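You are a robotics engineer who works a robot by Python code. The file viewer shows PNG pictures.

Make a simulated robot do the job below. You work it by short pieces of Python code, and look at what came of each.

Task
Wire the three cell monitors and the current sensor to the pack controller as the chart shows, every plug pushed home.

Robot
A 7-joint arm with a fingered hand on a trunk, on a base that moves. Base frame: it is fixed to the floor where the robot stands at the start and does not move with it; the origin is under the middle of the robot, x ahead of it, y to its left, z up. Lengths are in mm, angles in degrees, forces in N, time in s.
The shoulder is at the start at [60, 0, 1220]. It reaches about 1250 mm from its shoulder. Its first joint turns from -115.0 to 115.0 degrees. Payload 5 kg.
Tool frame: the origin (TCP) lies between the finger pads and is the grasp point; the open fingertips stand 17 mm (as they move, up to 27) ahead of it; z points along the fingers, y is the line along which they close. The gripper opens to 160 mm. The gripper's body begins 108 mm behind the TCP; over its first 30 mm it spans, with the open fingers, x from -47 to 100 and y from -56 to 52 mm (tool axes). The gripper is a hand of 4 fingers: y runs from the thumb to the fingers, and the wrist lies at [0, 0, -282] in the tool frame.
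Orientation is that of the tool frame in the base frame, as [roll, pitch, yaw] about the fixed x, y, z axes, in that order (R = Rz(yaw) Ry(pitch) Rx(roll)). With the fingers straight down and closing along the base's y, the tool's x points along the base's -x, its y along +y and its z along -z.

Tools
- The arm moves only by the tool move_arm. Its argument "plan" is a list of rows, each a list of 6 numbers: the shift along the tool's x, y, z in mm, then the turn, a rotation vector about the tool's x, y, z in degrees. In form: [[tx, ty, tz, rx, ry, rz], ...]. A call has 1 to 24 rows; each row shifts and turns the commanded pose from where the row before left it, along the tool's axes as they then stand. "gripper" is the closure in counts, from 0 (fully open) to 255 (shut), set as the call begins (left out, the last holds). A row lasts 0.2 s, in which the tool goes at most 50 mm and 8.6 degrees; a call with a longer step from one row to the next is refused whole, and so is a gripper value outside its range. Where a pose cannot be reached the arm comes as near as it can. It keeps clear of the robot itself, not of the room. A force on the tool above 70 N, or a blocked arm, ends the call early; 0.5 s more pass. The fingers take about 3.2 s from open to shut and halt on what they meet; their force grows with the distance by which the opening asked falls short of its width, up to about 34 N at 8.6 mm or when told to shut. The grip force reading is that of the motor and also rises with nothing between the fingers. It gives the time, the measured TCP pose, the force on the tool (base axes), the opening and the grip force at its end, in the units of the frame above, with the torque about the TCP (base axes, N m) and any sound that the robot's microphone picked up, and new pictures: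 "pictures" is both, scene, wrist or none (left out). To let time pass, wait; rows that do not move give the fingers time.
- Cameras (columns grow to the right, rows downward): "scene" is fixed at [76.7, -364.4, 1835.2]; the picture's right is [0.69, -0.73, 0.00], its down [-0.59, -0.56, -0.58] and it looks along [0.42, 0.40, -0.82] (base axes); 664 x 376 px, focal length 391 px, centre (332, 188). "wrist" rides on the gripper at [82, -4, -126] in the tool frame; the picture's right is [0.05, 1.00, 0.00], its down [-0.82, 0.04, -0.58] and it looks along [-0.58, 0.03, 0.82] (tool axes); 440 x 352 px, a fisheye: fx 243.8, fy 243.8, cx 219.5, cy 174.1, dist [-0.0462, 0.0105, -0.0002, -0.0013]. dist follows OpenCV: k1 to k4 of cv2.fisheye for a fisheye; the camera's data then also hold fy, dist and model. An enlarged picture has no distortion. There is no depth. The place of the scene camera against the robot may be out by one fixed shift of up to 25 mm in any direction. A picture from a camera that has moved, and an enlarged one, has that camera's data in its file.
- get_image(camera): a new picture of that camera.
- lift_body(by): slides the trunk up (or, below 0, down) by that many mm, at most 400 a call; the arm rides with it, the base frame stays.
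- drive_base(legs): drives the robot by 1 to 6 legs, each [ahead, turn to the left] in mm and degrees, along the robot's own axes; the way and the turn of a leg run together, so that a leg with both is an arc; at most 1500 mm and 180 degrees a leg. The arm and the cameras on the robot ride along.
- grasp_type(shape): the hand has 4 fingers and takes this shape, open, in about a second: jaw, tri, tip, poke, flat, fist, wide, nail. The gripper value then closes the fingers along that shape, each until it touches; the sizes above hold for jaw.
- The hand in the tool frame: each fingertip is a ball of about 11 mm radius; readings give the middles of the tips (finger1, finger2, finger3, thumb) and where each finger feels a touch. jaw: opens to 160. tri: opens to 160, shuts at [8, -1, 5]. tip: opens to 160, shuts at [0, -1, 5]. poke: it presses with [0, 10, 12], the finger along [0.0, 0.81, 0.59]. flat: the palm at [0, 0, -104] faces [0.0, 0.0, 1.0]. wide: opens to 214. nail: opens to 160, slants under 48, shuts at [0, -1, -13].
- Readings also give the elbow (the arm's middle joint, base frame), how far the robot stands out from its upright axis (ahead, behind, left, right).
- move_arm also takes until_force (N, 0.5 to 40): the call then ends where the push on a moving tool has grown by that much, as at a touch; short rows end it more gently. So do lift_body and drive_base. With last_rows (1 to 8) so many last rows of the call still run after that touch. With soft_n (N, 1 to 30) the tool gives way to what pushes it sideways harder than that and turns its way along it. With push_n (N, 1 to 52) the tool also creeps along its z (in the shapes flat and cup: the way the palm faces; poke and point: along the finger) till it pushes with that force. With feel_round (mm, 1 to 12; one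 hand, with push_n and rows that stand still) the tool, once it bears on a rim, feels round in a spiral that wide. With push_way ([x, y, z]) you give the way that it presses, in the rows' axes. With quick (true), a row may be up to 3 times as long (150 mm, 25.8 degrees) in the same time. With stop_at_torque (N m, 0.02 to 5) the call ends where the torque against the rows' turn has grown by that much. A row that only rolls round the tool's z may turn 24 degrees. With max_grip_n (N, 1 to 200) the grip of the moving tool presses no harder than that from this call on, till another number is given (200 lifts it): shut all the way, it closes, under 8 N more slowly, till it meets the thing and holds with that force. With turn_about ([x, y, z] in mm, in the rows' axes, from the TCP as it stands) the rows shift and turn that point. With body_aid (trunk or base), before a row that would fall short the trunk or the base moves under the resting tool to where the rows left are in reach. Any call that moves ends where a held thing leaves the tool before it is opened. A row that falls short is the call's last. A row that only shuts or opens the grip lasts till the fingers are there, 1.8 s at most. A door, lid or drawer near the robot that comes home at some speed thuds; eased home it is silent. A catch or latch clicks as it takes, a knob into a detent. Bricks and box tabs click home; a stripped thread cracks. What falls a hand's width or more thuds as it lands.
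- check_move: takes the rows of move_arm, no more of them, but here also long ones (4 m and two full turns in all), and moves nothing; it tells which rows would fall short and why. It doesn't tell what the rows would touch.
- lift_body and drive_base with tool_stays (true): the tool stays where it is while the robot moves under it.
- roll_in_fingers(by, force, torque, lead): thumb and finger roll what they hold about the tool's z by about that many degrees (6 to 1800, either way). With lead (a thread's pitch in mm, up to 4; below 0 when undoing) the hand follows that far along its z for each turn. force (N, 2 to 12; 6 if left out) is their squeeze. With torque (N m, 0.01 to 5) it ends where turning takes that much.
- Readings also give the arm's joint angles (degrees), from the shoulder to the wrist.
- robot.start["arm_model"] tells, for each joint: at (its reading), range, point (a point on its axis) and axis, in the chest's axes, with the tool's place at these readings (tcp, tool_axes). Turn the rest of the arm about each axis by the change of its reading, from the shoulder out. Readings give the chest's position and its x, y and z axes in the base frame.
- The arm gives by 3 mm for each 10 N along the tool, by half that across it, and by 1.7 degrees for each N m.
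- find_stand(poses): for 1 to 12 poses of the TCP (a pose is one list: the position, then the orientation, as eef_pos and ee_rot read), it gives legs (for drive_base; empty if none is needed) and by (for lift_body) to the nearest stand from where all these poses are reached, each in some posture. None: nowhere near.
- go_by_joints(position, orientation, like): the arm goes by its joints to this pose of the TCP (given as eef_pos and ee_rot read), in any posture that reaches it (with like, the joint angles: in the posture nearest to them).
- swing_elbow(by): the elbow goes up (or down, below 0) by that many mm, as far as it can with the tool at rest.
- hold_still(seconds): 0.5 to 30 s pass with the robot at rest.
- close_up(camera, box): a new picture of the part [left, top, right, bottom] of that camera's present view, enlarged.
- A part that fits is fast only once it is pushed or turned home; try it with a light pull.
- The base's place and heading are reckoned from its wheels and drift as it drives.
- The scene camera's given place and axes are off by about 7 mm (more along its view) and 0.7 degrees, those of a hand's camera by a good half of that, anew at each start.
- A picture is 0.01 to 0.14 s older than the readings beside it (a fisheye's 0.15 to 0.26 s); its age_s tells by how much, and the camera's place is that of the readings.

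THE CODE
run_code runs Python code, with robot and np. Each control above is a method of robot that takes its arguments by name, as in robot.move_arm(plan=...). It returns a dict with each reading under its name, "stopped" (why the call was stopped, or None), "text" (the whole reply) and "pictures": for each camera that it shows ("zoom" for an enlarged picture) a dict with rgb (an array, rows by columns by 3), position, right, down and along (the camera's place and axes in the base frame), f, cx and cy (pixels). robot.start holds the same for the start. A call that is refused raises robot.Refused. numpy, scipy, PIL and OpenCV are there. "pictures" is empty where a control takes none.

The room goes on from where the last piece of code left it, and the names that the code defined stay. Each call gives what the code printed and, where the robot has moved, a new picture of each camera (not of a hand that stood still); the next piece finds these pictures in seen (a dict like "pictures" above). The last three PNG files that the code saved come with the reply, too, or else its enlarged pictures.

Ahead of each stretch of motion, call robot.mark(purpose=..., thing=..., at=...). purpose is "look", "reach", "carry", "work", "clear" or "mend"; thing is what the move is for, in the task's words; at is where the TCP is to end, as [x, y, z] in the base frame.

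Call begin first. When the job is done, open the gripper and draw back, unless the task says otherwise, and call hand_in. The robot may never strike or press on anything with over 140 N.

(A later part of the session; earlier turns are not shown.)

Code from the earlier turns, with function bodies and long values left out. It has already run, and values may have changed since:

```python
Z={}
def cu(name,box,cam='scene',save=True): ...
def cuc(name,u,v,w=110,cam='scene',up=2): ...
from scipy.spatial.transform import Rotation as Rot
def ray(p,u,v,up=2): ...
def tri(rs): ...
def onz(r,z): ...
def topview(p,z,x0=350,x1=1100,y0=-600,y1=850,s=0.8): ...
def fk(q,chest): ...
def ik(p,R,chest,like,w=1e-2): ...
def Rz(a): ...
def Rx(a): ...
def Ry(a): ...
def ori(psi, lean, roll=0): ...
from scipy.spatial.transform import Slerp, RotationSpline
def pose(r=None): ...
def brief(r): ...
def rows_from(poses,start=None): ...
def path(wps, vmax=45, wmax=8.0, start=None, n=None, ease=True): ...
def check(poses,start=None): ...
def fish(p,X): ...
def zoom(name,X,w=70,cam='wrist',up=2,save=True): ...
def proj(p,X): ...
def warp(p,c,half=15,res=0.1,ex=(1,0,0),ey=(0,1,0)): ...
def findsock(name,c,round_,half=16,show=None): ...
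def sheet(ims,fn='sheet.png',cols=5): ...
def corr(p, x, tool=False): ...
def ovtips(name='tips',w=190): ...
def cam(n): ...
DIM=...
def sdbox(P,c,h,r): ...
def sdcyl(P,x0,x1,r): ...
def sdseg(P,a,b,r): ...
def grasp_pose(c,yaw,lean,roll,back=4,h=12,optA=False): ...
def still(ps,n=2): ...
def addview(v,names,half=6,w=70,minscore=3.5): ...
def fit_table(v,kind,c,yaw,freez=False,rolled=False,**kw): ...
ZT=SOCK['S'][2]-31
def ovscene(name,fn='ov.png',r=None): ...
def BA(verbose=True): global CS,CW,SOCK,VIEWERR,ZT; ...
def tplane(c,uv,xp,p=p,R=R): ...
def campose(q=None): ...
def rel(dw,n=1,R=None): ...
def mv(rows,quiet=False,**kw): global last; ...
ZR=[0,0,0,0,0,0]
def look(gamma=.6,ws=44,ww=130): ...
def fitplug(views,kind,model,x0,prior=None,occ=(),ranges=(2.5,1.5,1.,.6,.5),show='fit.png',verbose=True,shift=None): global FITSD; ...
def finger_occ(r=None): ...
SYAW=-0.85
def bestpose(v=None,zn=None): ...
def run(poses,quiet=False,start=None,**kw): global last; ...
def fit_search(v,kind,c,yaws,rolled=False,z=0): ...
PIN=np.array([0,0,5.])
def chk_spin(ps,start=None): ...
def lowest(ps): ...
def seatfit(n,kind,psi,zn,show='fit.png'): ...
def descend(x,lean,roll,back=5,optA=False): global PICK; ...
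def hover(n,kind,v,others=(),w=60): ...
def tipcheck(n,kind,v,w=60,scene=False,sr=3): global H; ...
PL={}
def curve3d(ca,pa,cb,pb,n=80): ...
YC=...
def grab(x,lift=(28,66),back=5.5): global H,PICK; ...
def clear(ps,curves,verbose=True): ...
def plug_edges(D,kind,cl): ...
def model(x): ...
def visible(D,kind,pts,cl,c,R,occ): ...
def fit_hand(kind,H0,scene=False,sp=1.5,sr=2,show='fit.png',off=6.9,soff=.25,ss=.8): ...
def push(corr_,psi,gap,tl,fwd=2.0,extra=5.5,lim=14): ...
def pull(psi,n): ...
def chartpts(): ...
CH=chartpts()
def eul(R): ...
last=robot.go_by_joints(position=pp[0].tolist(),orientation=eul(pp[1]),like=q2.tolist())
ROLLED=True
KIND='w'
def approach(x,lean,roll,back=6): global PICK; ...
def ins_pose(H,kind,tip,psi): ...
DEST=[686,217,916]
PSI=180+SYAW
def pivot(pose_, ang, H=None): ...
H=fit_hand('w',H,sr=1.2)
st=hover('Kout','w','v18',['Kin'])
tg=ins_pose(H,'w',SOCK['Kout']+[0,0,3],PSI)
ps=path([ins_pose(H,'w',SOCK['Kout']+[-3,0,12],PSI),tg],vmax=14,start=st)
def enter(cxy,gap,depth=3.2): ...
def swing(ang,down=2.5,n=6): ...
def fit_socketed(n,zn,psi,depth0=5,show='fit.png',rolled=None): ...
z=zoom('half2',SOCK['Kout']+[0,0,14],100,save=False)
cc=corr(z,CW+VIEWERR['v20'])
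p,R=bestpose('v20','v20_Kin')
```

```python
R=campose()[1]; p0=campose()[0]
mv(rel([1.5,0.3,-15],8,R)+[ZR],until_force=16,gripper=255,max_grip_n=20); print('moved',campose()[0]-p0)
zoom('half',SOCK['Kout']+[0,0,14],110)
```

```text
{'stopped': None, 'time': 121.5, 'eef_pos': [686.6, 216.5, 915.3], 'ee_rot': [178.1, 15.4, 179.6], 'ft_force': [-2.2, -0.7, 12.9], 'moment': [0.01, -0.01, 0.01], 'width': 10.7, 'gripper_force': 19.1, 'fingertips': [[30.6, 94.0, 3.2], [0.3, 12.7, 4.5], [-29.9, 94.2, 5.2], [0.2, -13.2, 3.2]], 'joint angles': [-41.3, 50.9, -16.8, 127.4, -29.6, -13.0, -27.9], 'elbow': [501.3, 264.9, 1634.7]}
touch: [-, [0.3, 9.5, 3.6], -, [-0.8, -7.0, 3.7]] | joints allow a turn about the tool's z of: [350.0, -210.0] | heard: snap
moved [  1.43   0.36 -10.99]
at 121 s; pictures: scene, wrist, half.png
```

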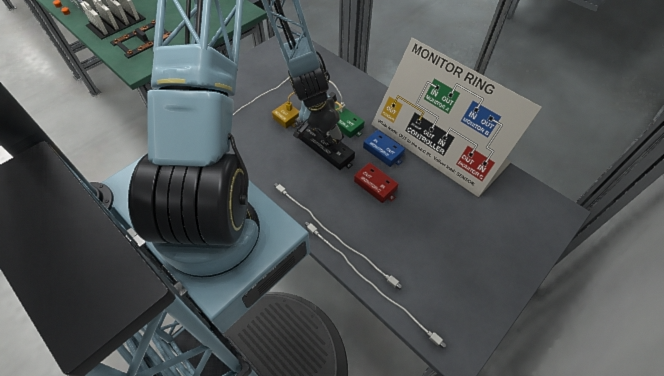

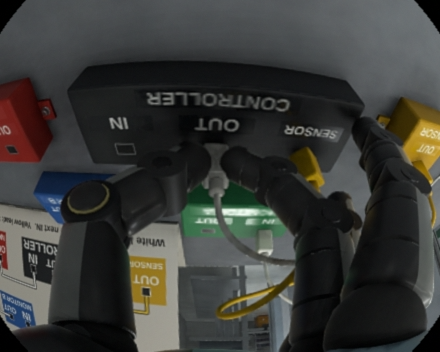

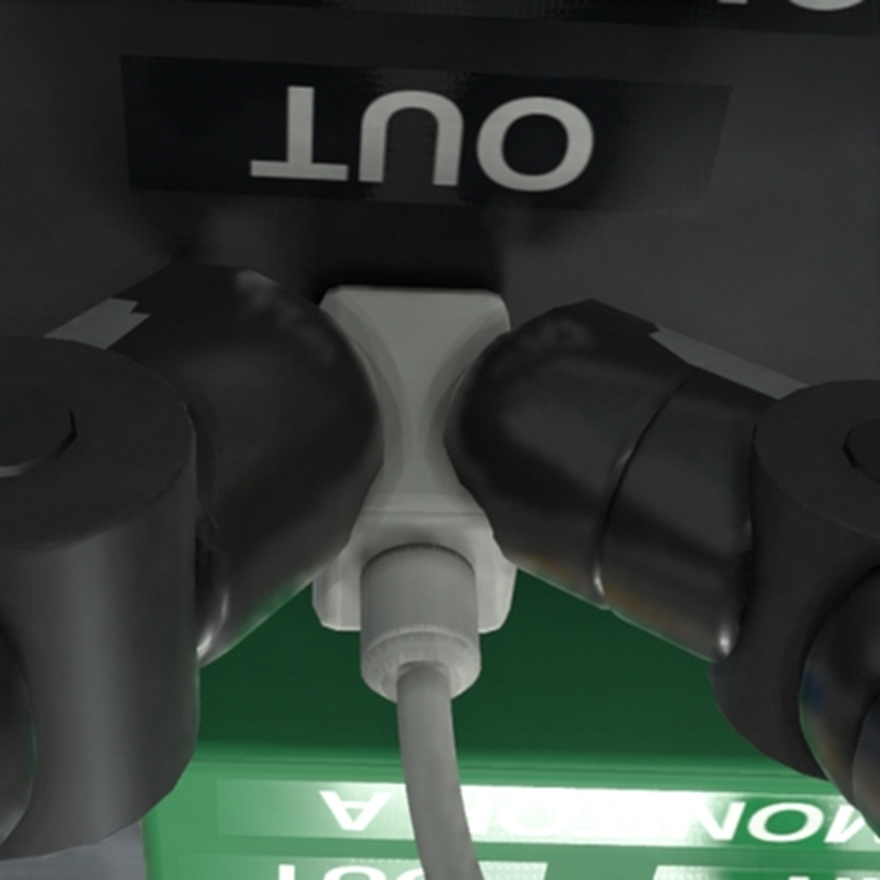

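```python
def pull(psi,n,k=.22):
    F=np.array(last['ft_force']); R=campose()[1]; p0=campose()[0]
    fw=-(Rz(psi)@[1,0,0]); up=(F[2]+3.0)*0.44
    mv(rel(np.r_[np.array(F[:2])*.2,0]-fw*up*k+[0,0,up],3,R)+[ZR]*2); print('moved',campose()[0]-p0)
    zoom('seat2',SOCK[n]+[0,0,10],90)
pull(PSI,'Kout',.08)
zoom('sv',[660,520,880],200,'scene')
```

```text
{'stopped': None, 'time': 122.7, 'eef_pos': [687.7, 217.9, 917.4], 'ee_rot': [178.2, 15.3, 179.6], 'ft_force': [0.4, -0.2, -4.6], 'moment': [-0.02, 0.02, 0.02], 'width': 9.1, 'gripper_force': 19.4, 'fingertips': [[29.9, 95.4, 5.4], [0.3, 12.7, 4.5], [-30.2, 94.4, 4.4], [0.2, -13.2, 3.2]], 'joint angles': [-41.2, 50.6, -16.7, 127.5, -29.8, -12.6, -27.9], 'elbow': [503.5, 259.5, 1639.0]}
mean force: [1.07, -0.34, -5.15] | touch: [-, [-0.3, 9.5, 5.0], -, [0.0, -7.0, 4.4]] | joints allow a turn about the tool's z of: [350.0, -210.0]
moved [ 0.96 -1.28  3.41]
at 123 s; pictures: scene, wrist, seat2.png, sv.png
```

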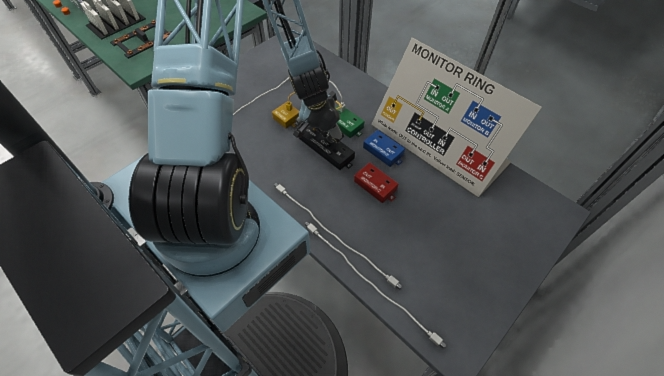

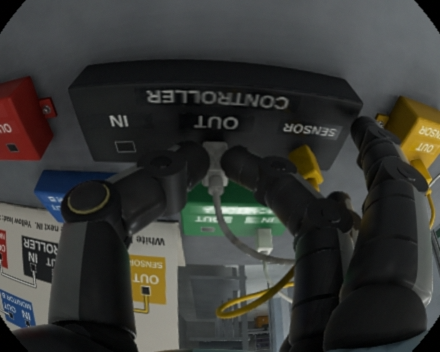

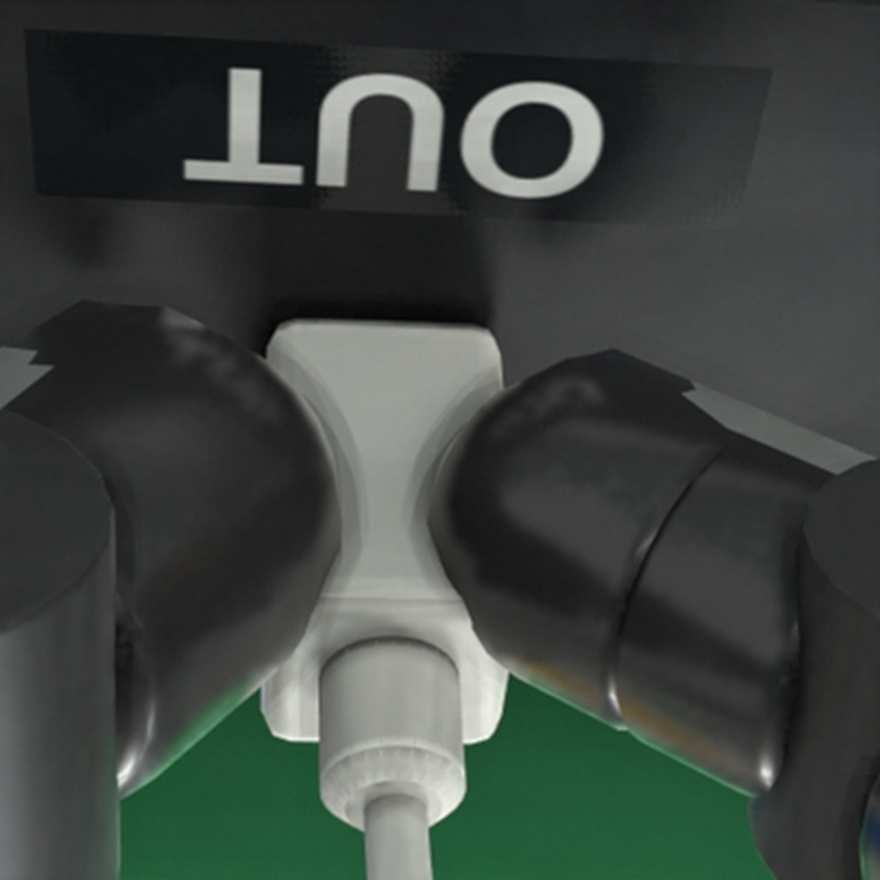

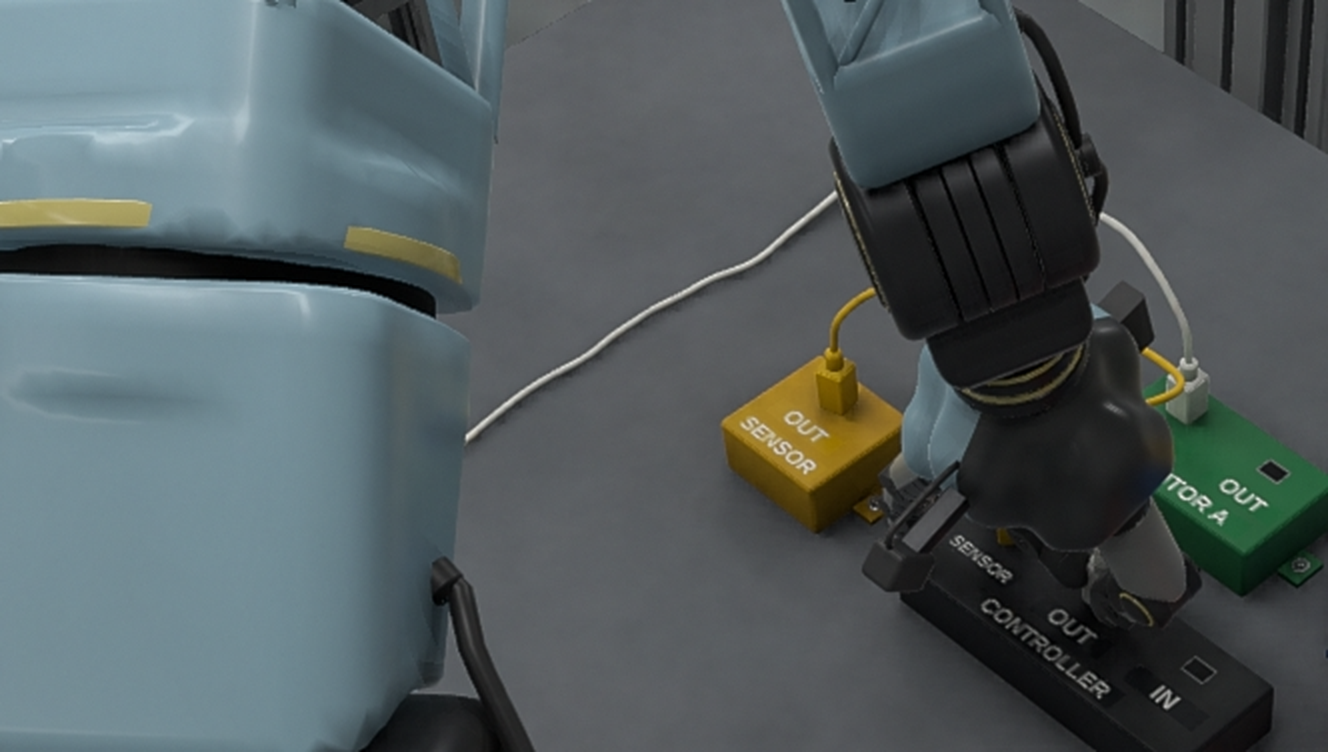

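```python
p,R=pose(); ROLLED=False
pg,Rg=grasp_pose(PL['N'],PL['N'][2],41,2,back=6.5,h=15); pre=(pg+[8,0,60],Rg); sl=Slerp([0,1],Rot.from_matrix([R,Rg]))
up1=(p+[-22,0,35],R); up2=(p+[-95,5,115],R)
ps=path([up1,up2,(np.array([500,380,1030.]),sl(.5).as_matrix()),(np.array([468,530,990.]),sl(.95).as_matrix()),pre],vmax=42,wmax=8.2); chk_spin(ps); r=check(ps); clear(ps,[YC])
if 'every row' in r['text']:
    robot.mark(purpose='clear',thing='second plug of the first white lead',at=up2[0].tolist())
    mv([ZR]*2,gripper=219,quiet=True)
    run(ps[:5],quiet=True)
    zoom('loop_w',[760,300,960],240)
    THING='plug of the second white lead'; robot.mark(purpose='reach',thing=THING,at=pg.tolist())
    run(still(ps[5:],2),gripper=207)
    zoom('v21_N',[*PL['N'][:2],ZT+8],90,save=False); x=fit_table(['v21_N'],'w',PL['N'],PL['N'][2])
    zoom('loop_s',[760,290,950],150,'scene')
```

```text
rows 15 sum turn [-0.17 56.32 -0.51] max 40.1 7.1
every row is in reach
fingertips at the last pose, as now bent (base frame): [[439.0, 649.0, 961.0], [462.0, 568.0, 939.0], [484.0, 651.0, 922.0], [464.0, 541.0, 939.0]]
-6/7(890) 17/6(923) 49/6(955) 84/3(982) 111/6(985) 130/9(986) 144/3(988) 162/3(989) 184/3(991) 203/10(990) 197/13(986) 192/13(978) 184/13(957) 174/13(922) 169/13(907)
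err [ 1.8 -1.7  2.4] [0.11 0.01 0.15]
{'stopped': None, 'time': 129.1, 'eef_pos': [464.8, 555.1, 938.7], 'ee_rot': [177.2, -41.4, -177.7], 'ft_force': [0.2, -0.5, 0.7], 'moment': [0.03, -0.01, -0.02], 'width': 28.9, 'gripper_force': 0.0, 'fingertips': [[29.3, 125.2, -15.2], [0.0, 24.3, 7.7], [-30.4, 124.1, -14.7], [0.4, -28.5, 3.9]], 'joint angles': [-30.4, 67.9, 28.3, 88.5, 5.8, 55.1, -47.1], 'elbow': [584.5, 255.6, 1506.4]}
mean force: [-0.34, 1.06, -0.61] | joints allow a turn about the tool's z of: [260.0, -170.0]
err [-2.7 -0.8  0.3] [ 0.1   0.39 -0.15]
 n 90 med err mm 0.11;['v21_N'] [451.   557.29 178.7   -0.01] z 868.4280607764816
at 129 s; pictures: scene, wrist, loop_w.png, fit.png, loop_s.png
```

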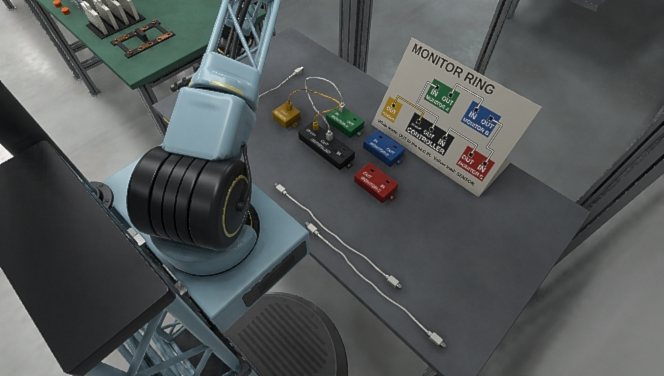

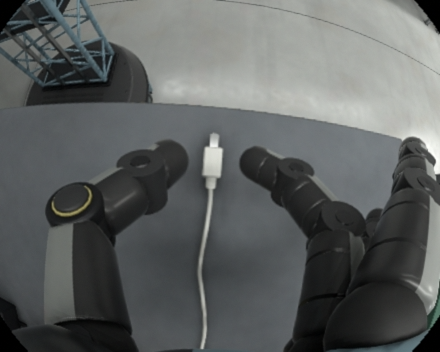

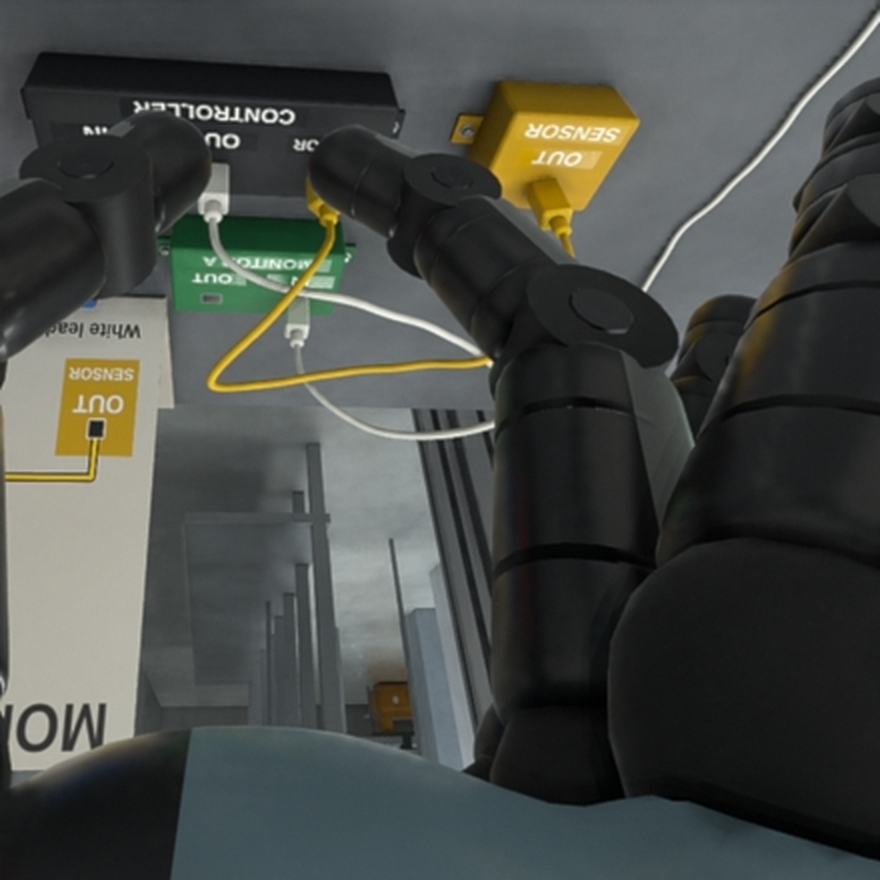

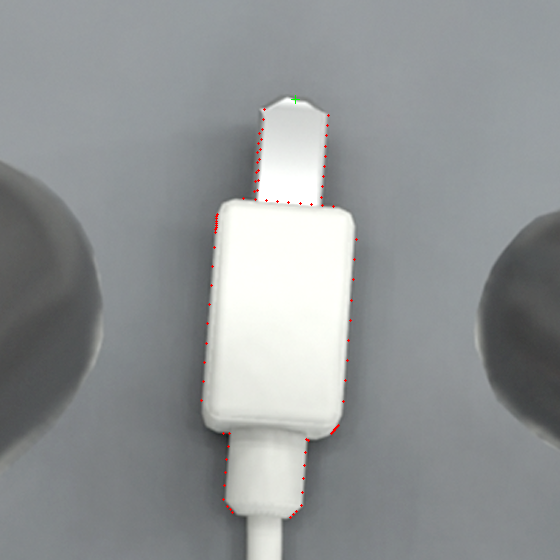

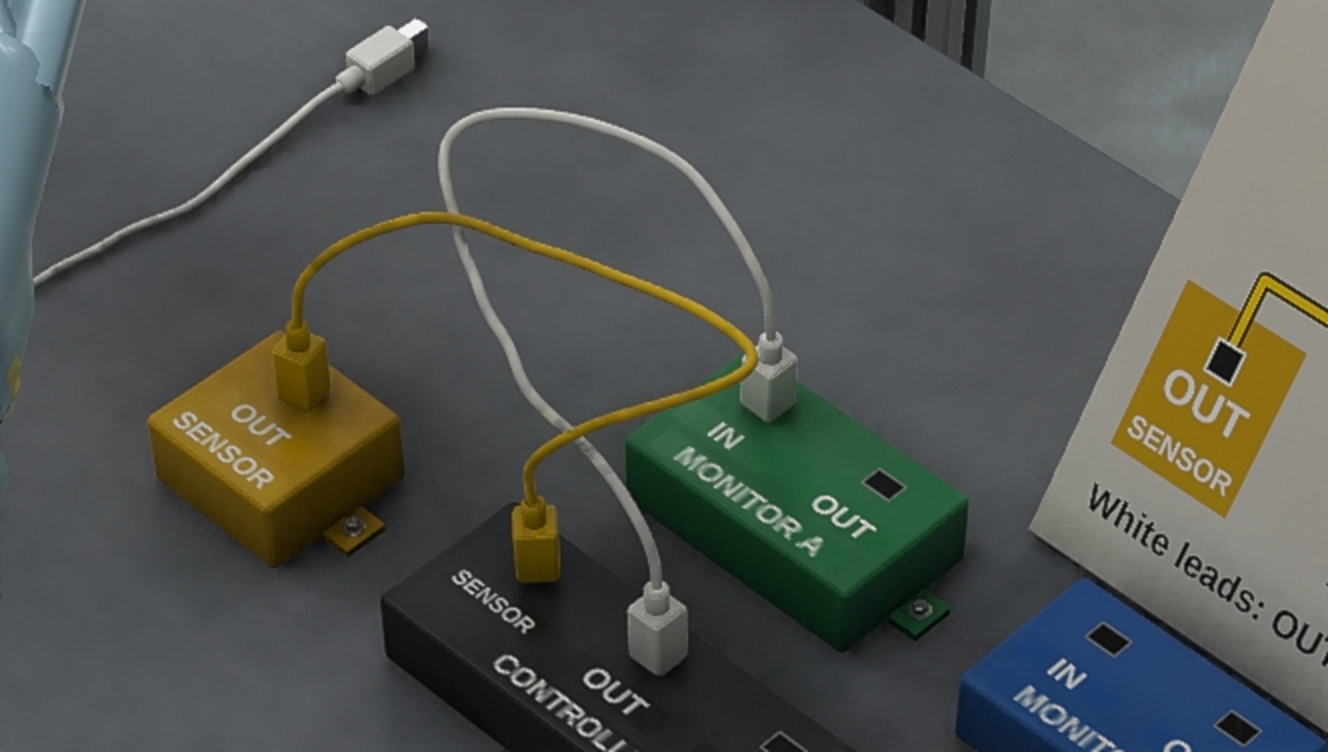

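```python
cs_,cw_=cam('loop_s'),cam('loop_w')
Y1=curve3d(cs_,[(533,497),(530,465),(560,438),(620,415),(690,395),(740,375),(752,352),(725,325),(660,290),(580,262),(500,235),(440,217)],cw_,[(333,222),(322,255),(290,295),(250,335),(218,372),(213,385),(260,384),(330,374),(400,367),(490,362)],50)
Wa=curve3d(cs_,[(657,585),(650,545),(620,480),(570,430),(525,385),(495,325),(465,260),(450,210)],cw_,[(213,222),(222,255),(260,280),(320,296),(380,312),(440,332),(488,360)],40)
Wb=curve3d(cs_,[(510,112),(590,123),(670,155),(725,215),(762,285),(770,335)],cw_,[(495,427),(430,437),(360,425),(318,397),(297,348)],30)
print(Y1[::6].round(0).tolist()); print(Wa[::6].round(0).tolist()); print(Wb[::6].round(0).tolist())
LOOPS=[Y1,Wa,Wb,np.linspace(Y1[-1],[698,407,960],10),np.linspace(Wa[-1],Wb[0],10)]
for n in('Ain','Kout'): seatfit(n,'w',-90.85,'loop_s',show='seat_%s.png'%n)
x=descend(x,41,2,back=6.5)
```

```text
[[698.0, 283.0, 928.0], [687.0, 265.0, 972.0], [698.0, 247.0, 989.0], [716.0, 229.0, 999.0], [745.0, 223.0, 997.0], [767.0, 257.0, 982.0], [770.0, 288.0, 976.0], [758.0, 312.0, 979.0], [746.0, 337.0, 983.0], [731.0, 360.0, 989.0]]
[[697.0, 220.0, 930.0], [698.0, 228.0, 956.0], [702.0, 249.0, 966.0], [700.0, 272.0, 974.0], [703.0, 295.0, 979.0], [718.0, 322.0, 976.0], [731.0, 349.0, 979.0]]
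[[781.0, 375.0, 999.0], [793.0, 353.0, 1000.0], [808.0, 329.0, 993.0], [812.0, 303.0, 983.0], [813.0, 284.0, 965.0], [815.0, 275.0, 932.0]]
 n 73 med err mm 0.14; seated Ain side 0.05 gap -0.03 yaw -91.4
 n 73 med err mm 0.17; seated Kout side -0.49 gap 0.54 yaw -92.4
{'stopped': "stopped in row 14: the force on the tool changed by as much as was asked; the commanded pose now lies on the row's line, as far along as the tool got", 'time': 132.5, 'eef_pos': [462.7, 558.0, 880.7], 'ee_rot': [177.4, -40.6, -179.4], 'ft_force': [-0.2, -0.3, 0.4], 'moment': [0.0, -0.01, 0.01], 'width': 29.5, 'gripper_force': 0.1, 'fingertips': [[29.3, 125.2, -15.2], [0.0, 24.3, 7.7], [-30.4, 124.1, -14.7], [-0.3, -27.3, 4.0]], 'joint angles': [-31.3, 73.0, 27.2, 86.0, 5.1, 51.5, -47.4], 'elbow': [590.5, 267.6, 1460.7]}
joints allow a turn about the tool's z of: [260.0, -170.0] | stopped in row 14: the force on the tool changed by as much as was asked; the commanded pose now lies on the row's line, as far along as the tool got
err [1.5 2.2 5.6] [-0.   -0.31  0.2 ]
pinch height 14.614115055174238
 n 90 med err mm 0.13;['pk'] [451.45 557.41 179.25  -0.02] z 868.4207383467804
pinch rel plug [-7.52 -1.97  6.86]
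at 132 s; pictures: scene, wrist, seat_Ain.png, seat_Kout.png, fit.png
```

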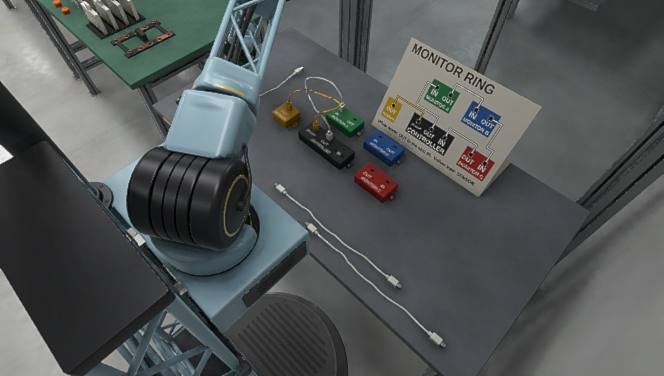

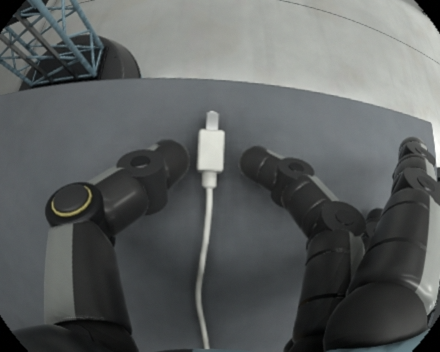

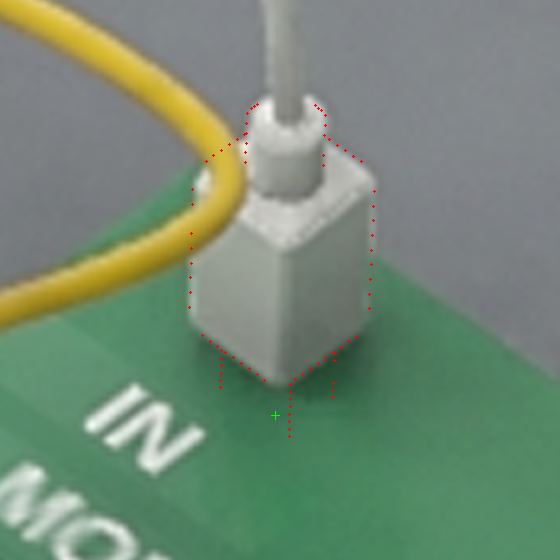

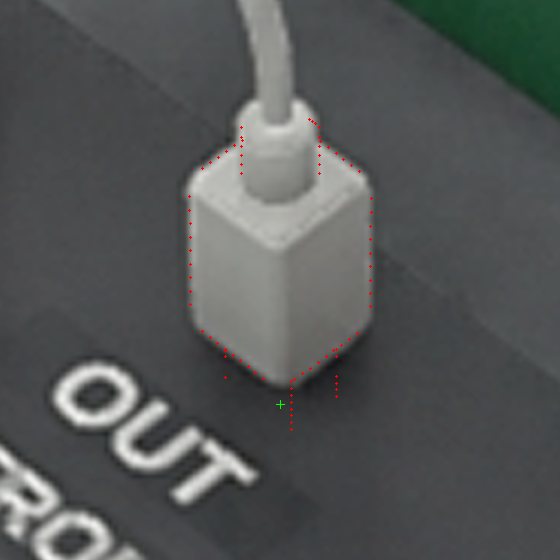

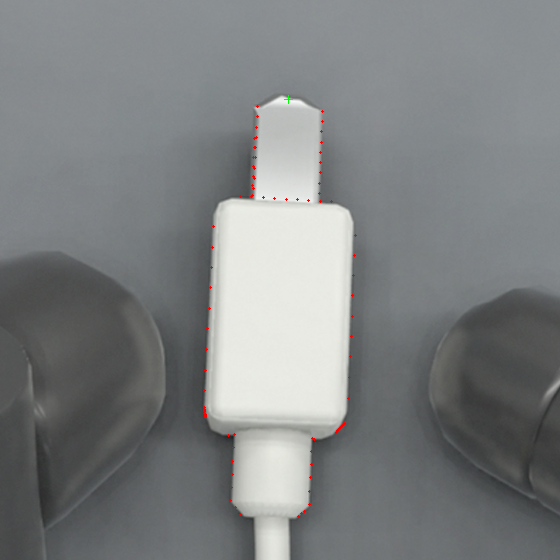

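```python
def grab(x,lift=(28,66),back=6.5):
    global H,PICK
    p,R=campose(); c,Q=PICK; d=Rz(-x[2])@R@(PIN-c); fwd=-back-d[0]; fwd=fwd if abs(fwd)>1.2 else 0; lat=-d[1] if abs(d[1])>1 else 0
    dz=0 if 'touch' in last else -.9; dw=Rz(x[2])@[fwd,lat,dz]
    mv(rel(dw,1,R)+[ZR]*2,gripper=255,max_grip_n=7); PICK=(c-R.T@(dw*[1,1,0]),Q)
    bk=Rz(x[2])@[-1,0,0]
    robot.mark(purpose='carry',thing=THING,at=DEST)
    mv(rel([0,0,8])+rel(bk*lift[0]*.15+[0,0,lift[1]*.22])+rel(bk*lift[0]*.72+[0,0,lift[1]*.65],2)+rel(bk*lift[0]*.13+[0,0,lift[1]*.13])+[ZR]*1,max_grip_n=14)
    H=fit_hand(KIND,PICK,sp=1,sr=2)
THING='plug of the second white lead, to Monitor A OUT'; DEST=[816,207,916]
grab(x,lift=(20,70))
PSI=-90+SYAW
tg=ins_pose(H,'w',SOCK['Aout']+[0,-30,24],PSI); p,R=pose(); sl=Slerp([0,1],Rot.from_matrix([R,tg[1]]))
wps=[(np.array([580,545,1090.]),sl(.2).as_matrix()),(np.array([760,470,1160.]),sl(.5).as_matrix()),(np.array([855,320,1110.]),sl(.8).as_matrix()),(np.array([845,185,1035.]),sl(1).as_matrix()),tg]
ps=path(wps,vmax=42,wmax=8.3); chk_spin(ps); r=check(ps); clear(ps,LOOPS); clear(ps,[CH+[10,0,0]])
print([int(np.linalg.norm(q[0]-[873,552,870])) for q in ps])
t4=ins_pose(H,'w',SOCK['Aout']+[0,0,-4],PSI); fin=ins_pose(H,'w',SOCK['Aout']+[0,0,-14],PSI)
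clear([t4,pivot(t4,15),pivot(t4,33),pivot(fin,33)],LOOPS)
check(ps+[t4,pivot(t4,15),pivot(t4,33),pivot(fin,33)])
```

```text
{'stopped': None, 'time': 133.5, 'eef_pos': [462.4, 556.0, 879.8], 'ee_rot': [177.5, -40.8, -179.4], 'ft_force': [-0.3, -0.8, 2.8], 'moment': [-0.1, 0.0, 0.01], 'width': 11.7, 'gripper_force': 6.5, 'fingertips': [[30.4, 124.7, -14.0], [-0.9, 15.2, 8.2], [-30.4, 124.1, -14.7], [0.4, -20.8, 3.4]], 'joint angles': [-31.2, 73.0, 27.2, 86.2, 5.1, 51.5, -47.4], 'elbow': [588.3, 270.5, 1463.3]}
mean force: [-0.24, -0.98, 3.13] | touch: [-, [-0.3, 6.1, 5.9], -, [-5.0, -17.7, 14.4]] | joints allow a turn about the tool's z of: [260.0, -170.0]
{'stopped': None, 'time': 135.1, 'eef_pos': [481.8, 556.7, 958.3], 'ee_rot': [177.3, -40.6, -179.4], 'ft_force': [0.0, -0.3, 0.2], 'moment': [0.01, -0.01, 0.0], 'width': 12.0, 'gripper_force': 6.3, 'fingertips': [[29.5, 97.1, 4.8], [0.2, 15.0, 6.3], [-29.9, 94.7, 4.5], [0.2, -19.9, 3.0]], 'joint angles': [-29.2, 66.3, 28.7, 88.4, 5.6, 55.9, -45.9], 'elbow': [583.4, 250.8, 1517.5]}
touch: [-, [-1.1, 5.4, 6.0], -, [-0.2, -9.5, 4.5]] | joints allow a turn about the tool's z of: [250.0, -170.0]
 n 57 med err mm 0.05;
 dx [-0.46 -1.39 -0.69  0.16 -0.55  0.01  0.    0.   -1.26]
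 pinch in plug frame [-6.99 -1.4   7.  ] axis in tool [ 0.75 -0.01  0.66] angle from z 48.8 y in tool [ 0.02 -1.   -0.03]
rows 21 sum turn [ -5.73 -65.81 -99.74] max 40.8 8.0
every row is in reach
fingertips at the last pose, as now bent (base frame): [[718.0, 156.0, 929.0], [799.0, 180.0, 950.0], [719.0, 196.0, 974.0], [834.0, 179.0, 951.0]]
170/13(951) 179/11(989) 177/11(1020) 177/11(1047) 179/11(1068) 180/10(1084) 179/11(1098) 173/10(1109) 165/9(1116) 144/14(1115) 121/14(1108) 102/14(1096) 91/14(1082) 81/14(1067) 73/14(1052) 72/0(1038) 47/0(1021) 44/0(997) 26/3(960) 18/3(923) 25/3(908)
450/13(951) 458/13(989) 462/13(1020) 456/11(1047) 439/11(1068) 416/11(1084) 391/11(1098) 363/11(1109) 332/11(1116) 298/11(1115) 260/11(1108) 220/11(1096) 180/11(1082) 143/11(1067) 113/11(1052) 88/11(1038) 72/11(1021) 63/11(997) 52/11(960) 45/11(923) 43/11(908)
[395, 388, 380, 371, 359, 347, 337, 330, 324, 320, 316, 315, 319, 329, 344, 365, 386, 403, 398, 392, 390]
9/3(880) 7/3(878) -6/5(880) -6/5(870)
every row is in reach
fingertips at the last pose, as now bent (base frame): [[718.0, 178.0, 906.0], [799.0, 209.0, 911.0], [719.0, 235.0, 922.0], [834.0, 209.0, 913.0]]
at 135 s; pictures: scene, wrist, fit.png
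```

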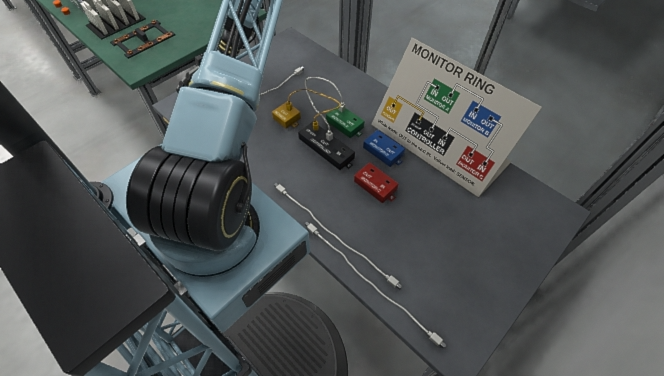

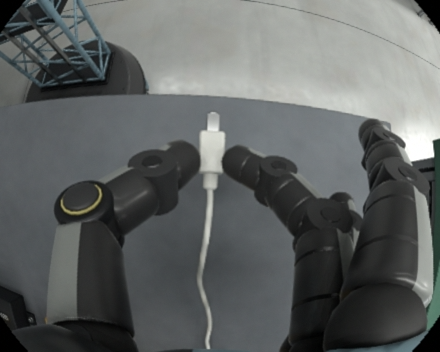

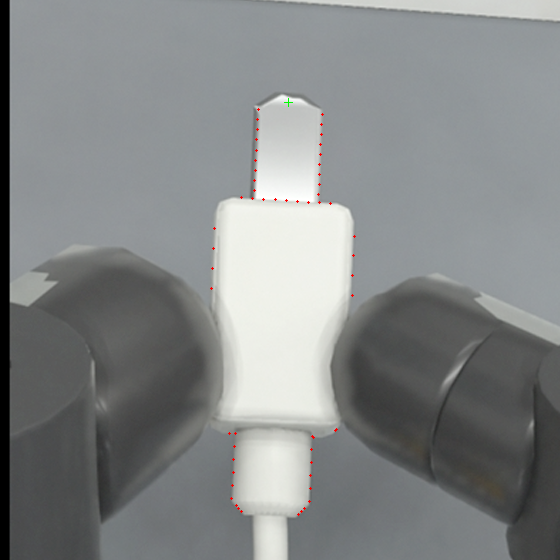

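```python
wps=[(np.array([580,545,1085.]),sl(.2).as_matrix()),(np.array([765,480,1150.]),sl(.5).as_matrix()),(np.array([860,330,1100.]),sl(.8).as_matrix()),(np.array([845,195,1025.]),sl(1).as_matrix()),tg]
ps=path(wps,vmax=38,wmax=8.3); r=check(ps); clear(ps,LOOPS)
run(still(ps,2))
H=fit_hand('w',H,sr=1.2)
st=hover('Aout','w','v22',['Bin'] if False else [])
zoom('sv',[800,380,930],170,'scene')
```

```text
every row is in reach
fingertips at the last pose, as now bent (base frame): [[718.0, 156.0, 929.0], [799.0, 179.0, 949.0], [719.0, 196.0, 974.0], [835.0, 179.0, 950.0]]
169/13(949) 179/11(983) 175/11(1011) 174/11(1035) 174/11(1055) 175/10(1070) 174/9(1082) 171/11(1093) 167/10(1101) 161/9(1106) 142/14(1105) 120/14(1098) 102/14(1088) 90/14(1077) 80/14(1064) 70/14(1050) 63/14(1036) 56/0(1022) 30/0(1006) 30/0(984) 17/3(953) 17/3(921) 25/3(908)
{'stopped': None, 'time': 141.0, 'eef_pos': [813.3, 173.0, 955.3], 'ee_rot': [178.9, 48.8, -89.5], 'ft_force': [0.3, 0.1, 0.6], 'moment': [-0.01, -0.04, 0.0], 'width': 12.6, 'gripper_force': 5.6, 'fingertips': [[30.8, 93.8, 4.8], [0.1, 14.4, 6.5], [-30.1, 94.3, 4.6], [0.0, -20.3, 3.8]], 'joint angles': [49.9, 92.8, 67.1, 101.6, -47.8, 37.6, -159.8], 'elbow': [534.4, -355.6, 1316.7]}
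mean force: [-0.02, 0.19, -0.25] | touch: [-, [-0.1, 6.0, 5.7], -, [-0.6, -9.9, 3.5]] | joints allow a turn about the tool's z of: [360.0, -20.0]
err [-1.1 -3.4 -0.7] [-0.09  0.39  0.13]
 n 55 med err mm 0.11;
 dx [ 0.11  0.06  0.06  0.59  0.98 -0.74 -0.    0.   -0.81]
 pinch in plug frame [-7.12 -1.33  6.98] axis in tool [ 0.76 -0.02  0.65] angle from z 49.7 y in tool [ 0.01 -1.   -0.04]
tmp [815.17 214.94 894.24] th -0.0 size 9.80 13.66 score 5.6
tip rel [ -0.3  -33.87  23.42] axis [ 0.01 -0.02 -1.  ] plug y [ 1.   -0.01  0.01] viewerr [-0.45  0.23  0.06 -0.02 -0.04 -0.01]
at 141 s; pictures: scene, wrist, fit.png, socks.png, sv.png
```

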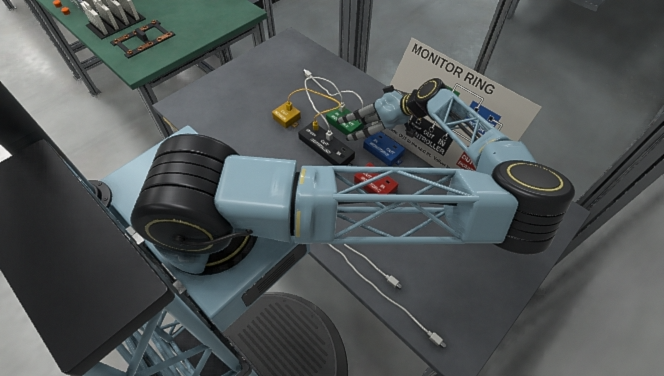

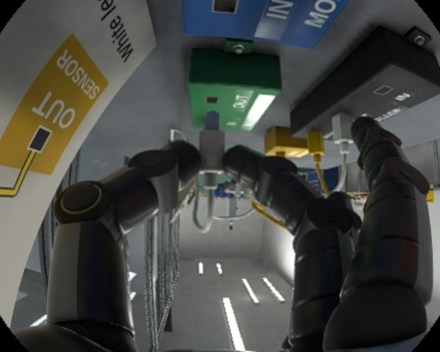

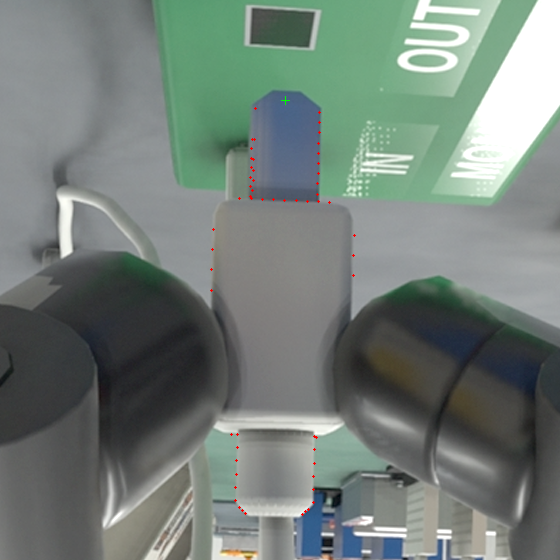

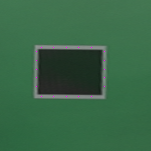

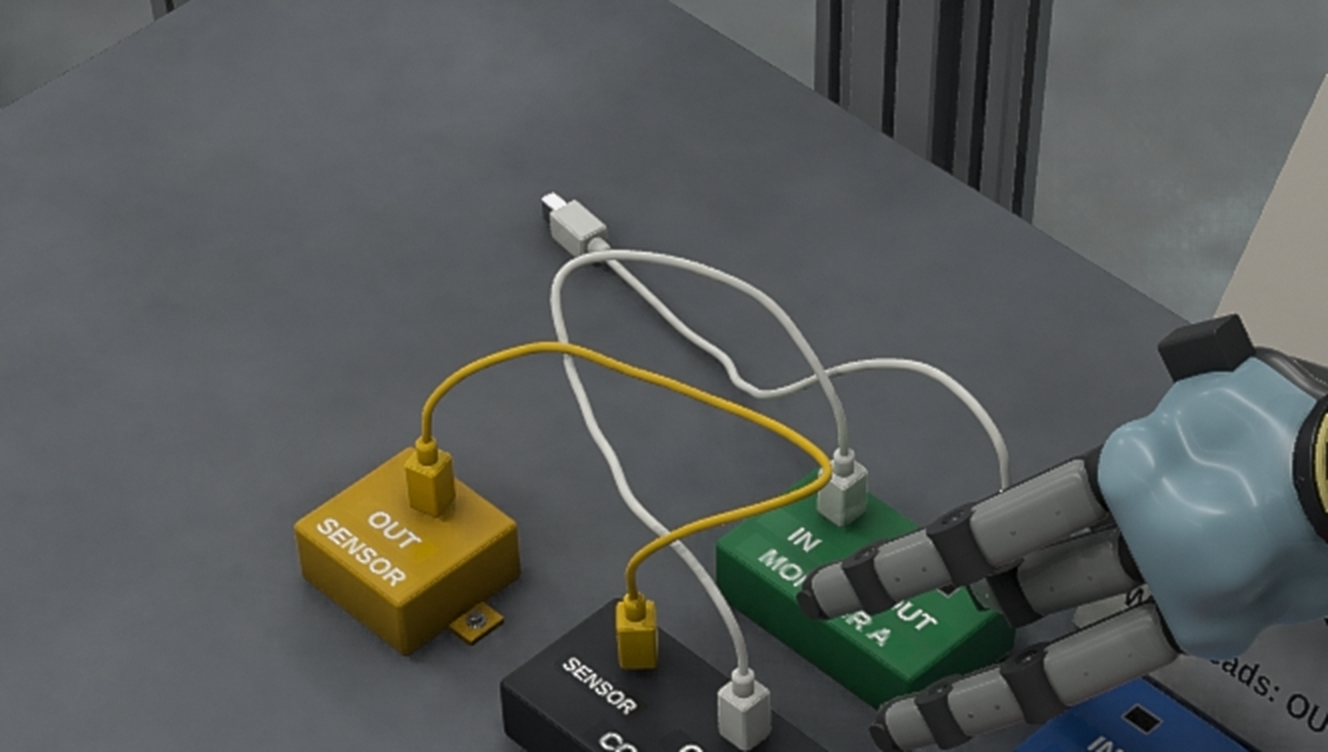

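```python
tg=ins_pose(H,'w',SOCK['Aout']+[0,0,3.5],PSI); t4=ins_pose(H,'w',SOCK['Aout']+[0,0,-4],PSI); fin=ins_pose(H,'w',SOCK['Aout']+[0,0,-14],PSI)
ps=path([ins_pose(H,'w',SOCK['Aout']+[0,-9,9],PSI),tg],vmax=14,start=st); r=check(ps+[t4,pivot(t4,15),pivot(t4,33),pivot(fin,33)],st)
run(still(ps,2),start=st)
tip=tipcheck('Aout','w','v23',sr=.8)
w=robot.get_image(camera='wrist')['pictures']['wrist']; print('Bin px',fish(w,SOCK['Bin']))
zoom('sv',SOCK['Aout']+[0,0,15],60,'scene')
```

```text
every row is in reach
fingertips at the last pose, as now bent (base frame): [[722.0, 181.0, 905.0], [800.0, 212.0, 912.0], [721.0, 239.0, 923.0], [835.0, 212.0, 913.0]]
{'stopped': None, 'time': 142.4, 'eef_pos': [814.4, 207.8, 933.9], 'ee_rot': [178.5, 49.7, -90.1], 'ft_force': [0.1, 0.2, -0.7], 'moment': [-0.03, -0.04, -0.02], 'width': 13.0, 'gripper_force': 6.4, 'fingertips': [[29.8, 94.8, 4.3], [0.1, 14.4, 6.5], [-29.8, 95.4, 5.3], [0.0, -20.3, 3.8]], 'joint angles': [46.9, 94.6, 66.0, 100.5, -48.6, 34.6, -158.8], 'elbow': [553.2, -335.7, 1299.4]}
mean force: [0.15, 0.21, -0.33] | touch: [-, [-0.2, 5.9, 6.1], -, [-0.2, -9.7, 3.5]] | joints allow a turn about the tool's z of: [360.0, -20.0]
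err [-2.3  1.3 -0.4] [-0.02 -0.42 -0.17]
 n 60 med err mm 0.17;
 dx [-0.11 -0.2   0.05  0.13  0.02 -0.03  0.    0.   -0.09]
 pinch in plug frame [-7.07 -1.53  7.09] axis in tool [ 0.76 -0.03  0.65] angle from z 49.8 y in tool [ 0.   -1.   -0.05]
 tip rel socket [-1.68  1.36  3.15] by eef [0.44 2.42 2.62] axis [ 0.01 -0.   -1.  ] plug y [ 1.   -0.02  0.01]
tmp [814.69 218.71 894.2 ] th -0.0 size 10.14 14.00 score 3.5
 tip rel seen socket [-0.53 -1.45  3.15]
Bin px (np.float64(234.11580163947866), np.float64(-14.906546994311697))
at 142 s; pictures: scene, wrist, fit.png, tip.png, sv.png
```

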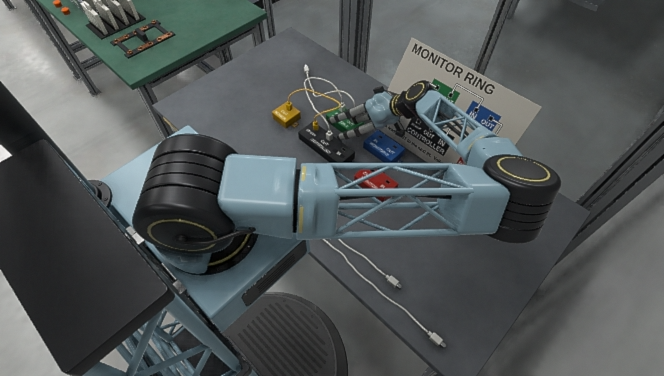

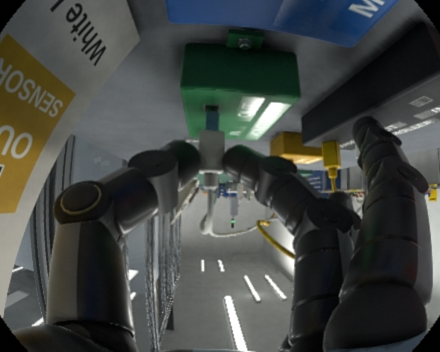

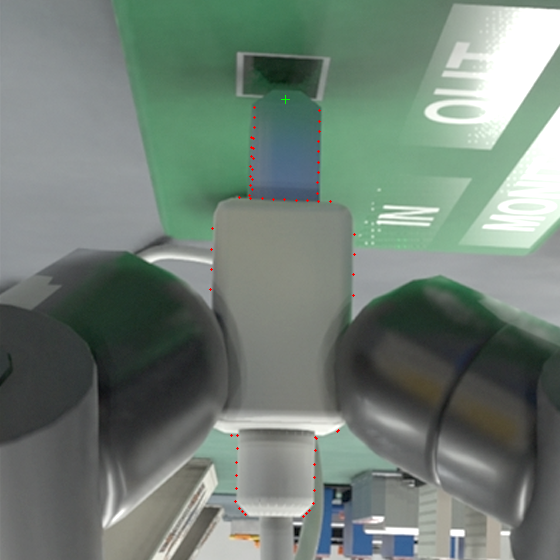

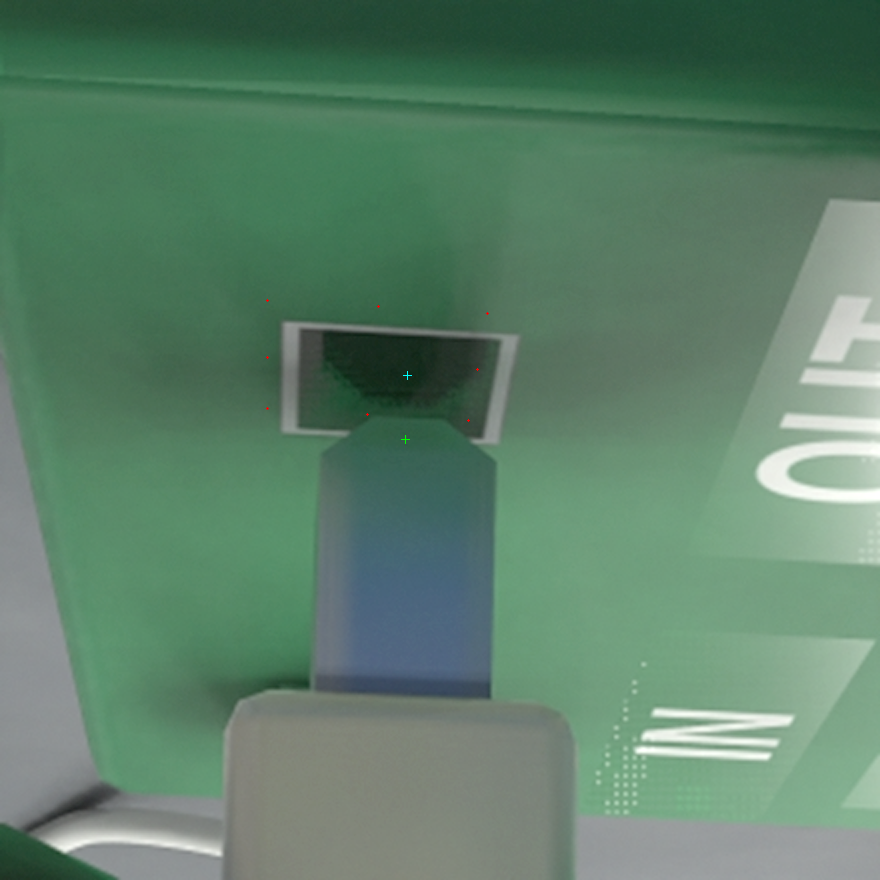

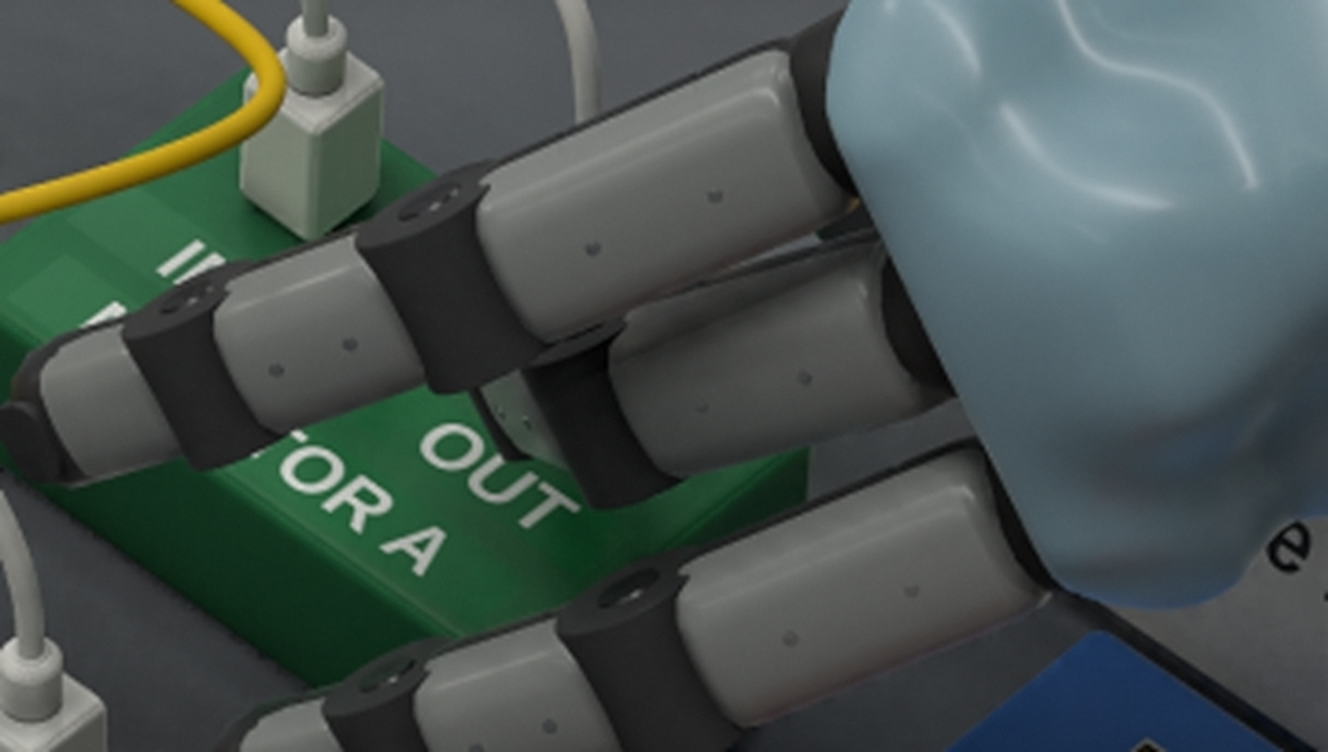

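```python
robot.mark(purpose='work',thing='plug of the second white lead, into Monitor A OUT',at=[815,208,918])
enter([.5,-2.0],2.5,depth=3.0)
zoom('half0',SOCK['Aout']+[0,0,6],70)
```

```text
{'stopped': None, 'time': 143.7, 'eef_pos': [815.9, 205.3, 927.4], 'ee_rot': [178.4, 49.7, -90.2], 'ft_force': [-0.7, 0.1, 0.6], 'moment': [0.0, 0.02, -0.02], 'width': 13.0, 'gripper_force': 5.5, 'fingertips': [[29.8, 94.8, 4.3], [0.1, 14.4, 6.5], [-29.8, 95.4, 5.3], [0.0, -20.3, 3.8]], 'joint angles': [46.9, 95.2, 65.9, 99.8, -48.5, 35.0, -159.5], 'elbow': [550.8, -333.6, 1293.5]}
touch: [-, [-0.1, 6.2, 6.4], -, [0.3, -10.5, 3.5]] | joints allow a turn about the tool's z of: [360.0, -20.0]
moved [ 2.92 -2.41 -5.52]
at 144 s; pictures: scene, wrist, half0.png
```

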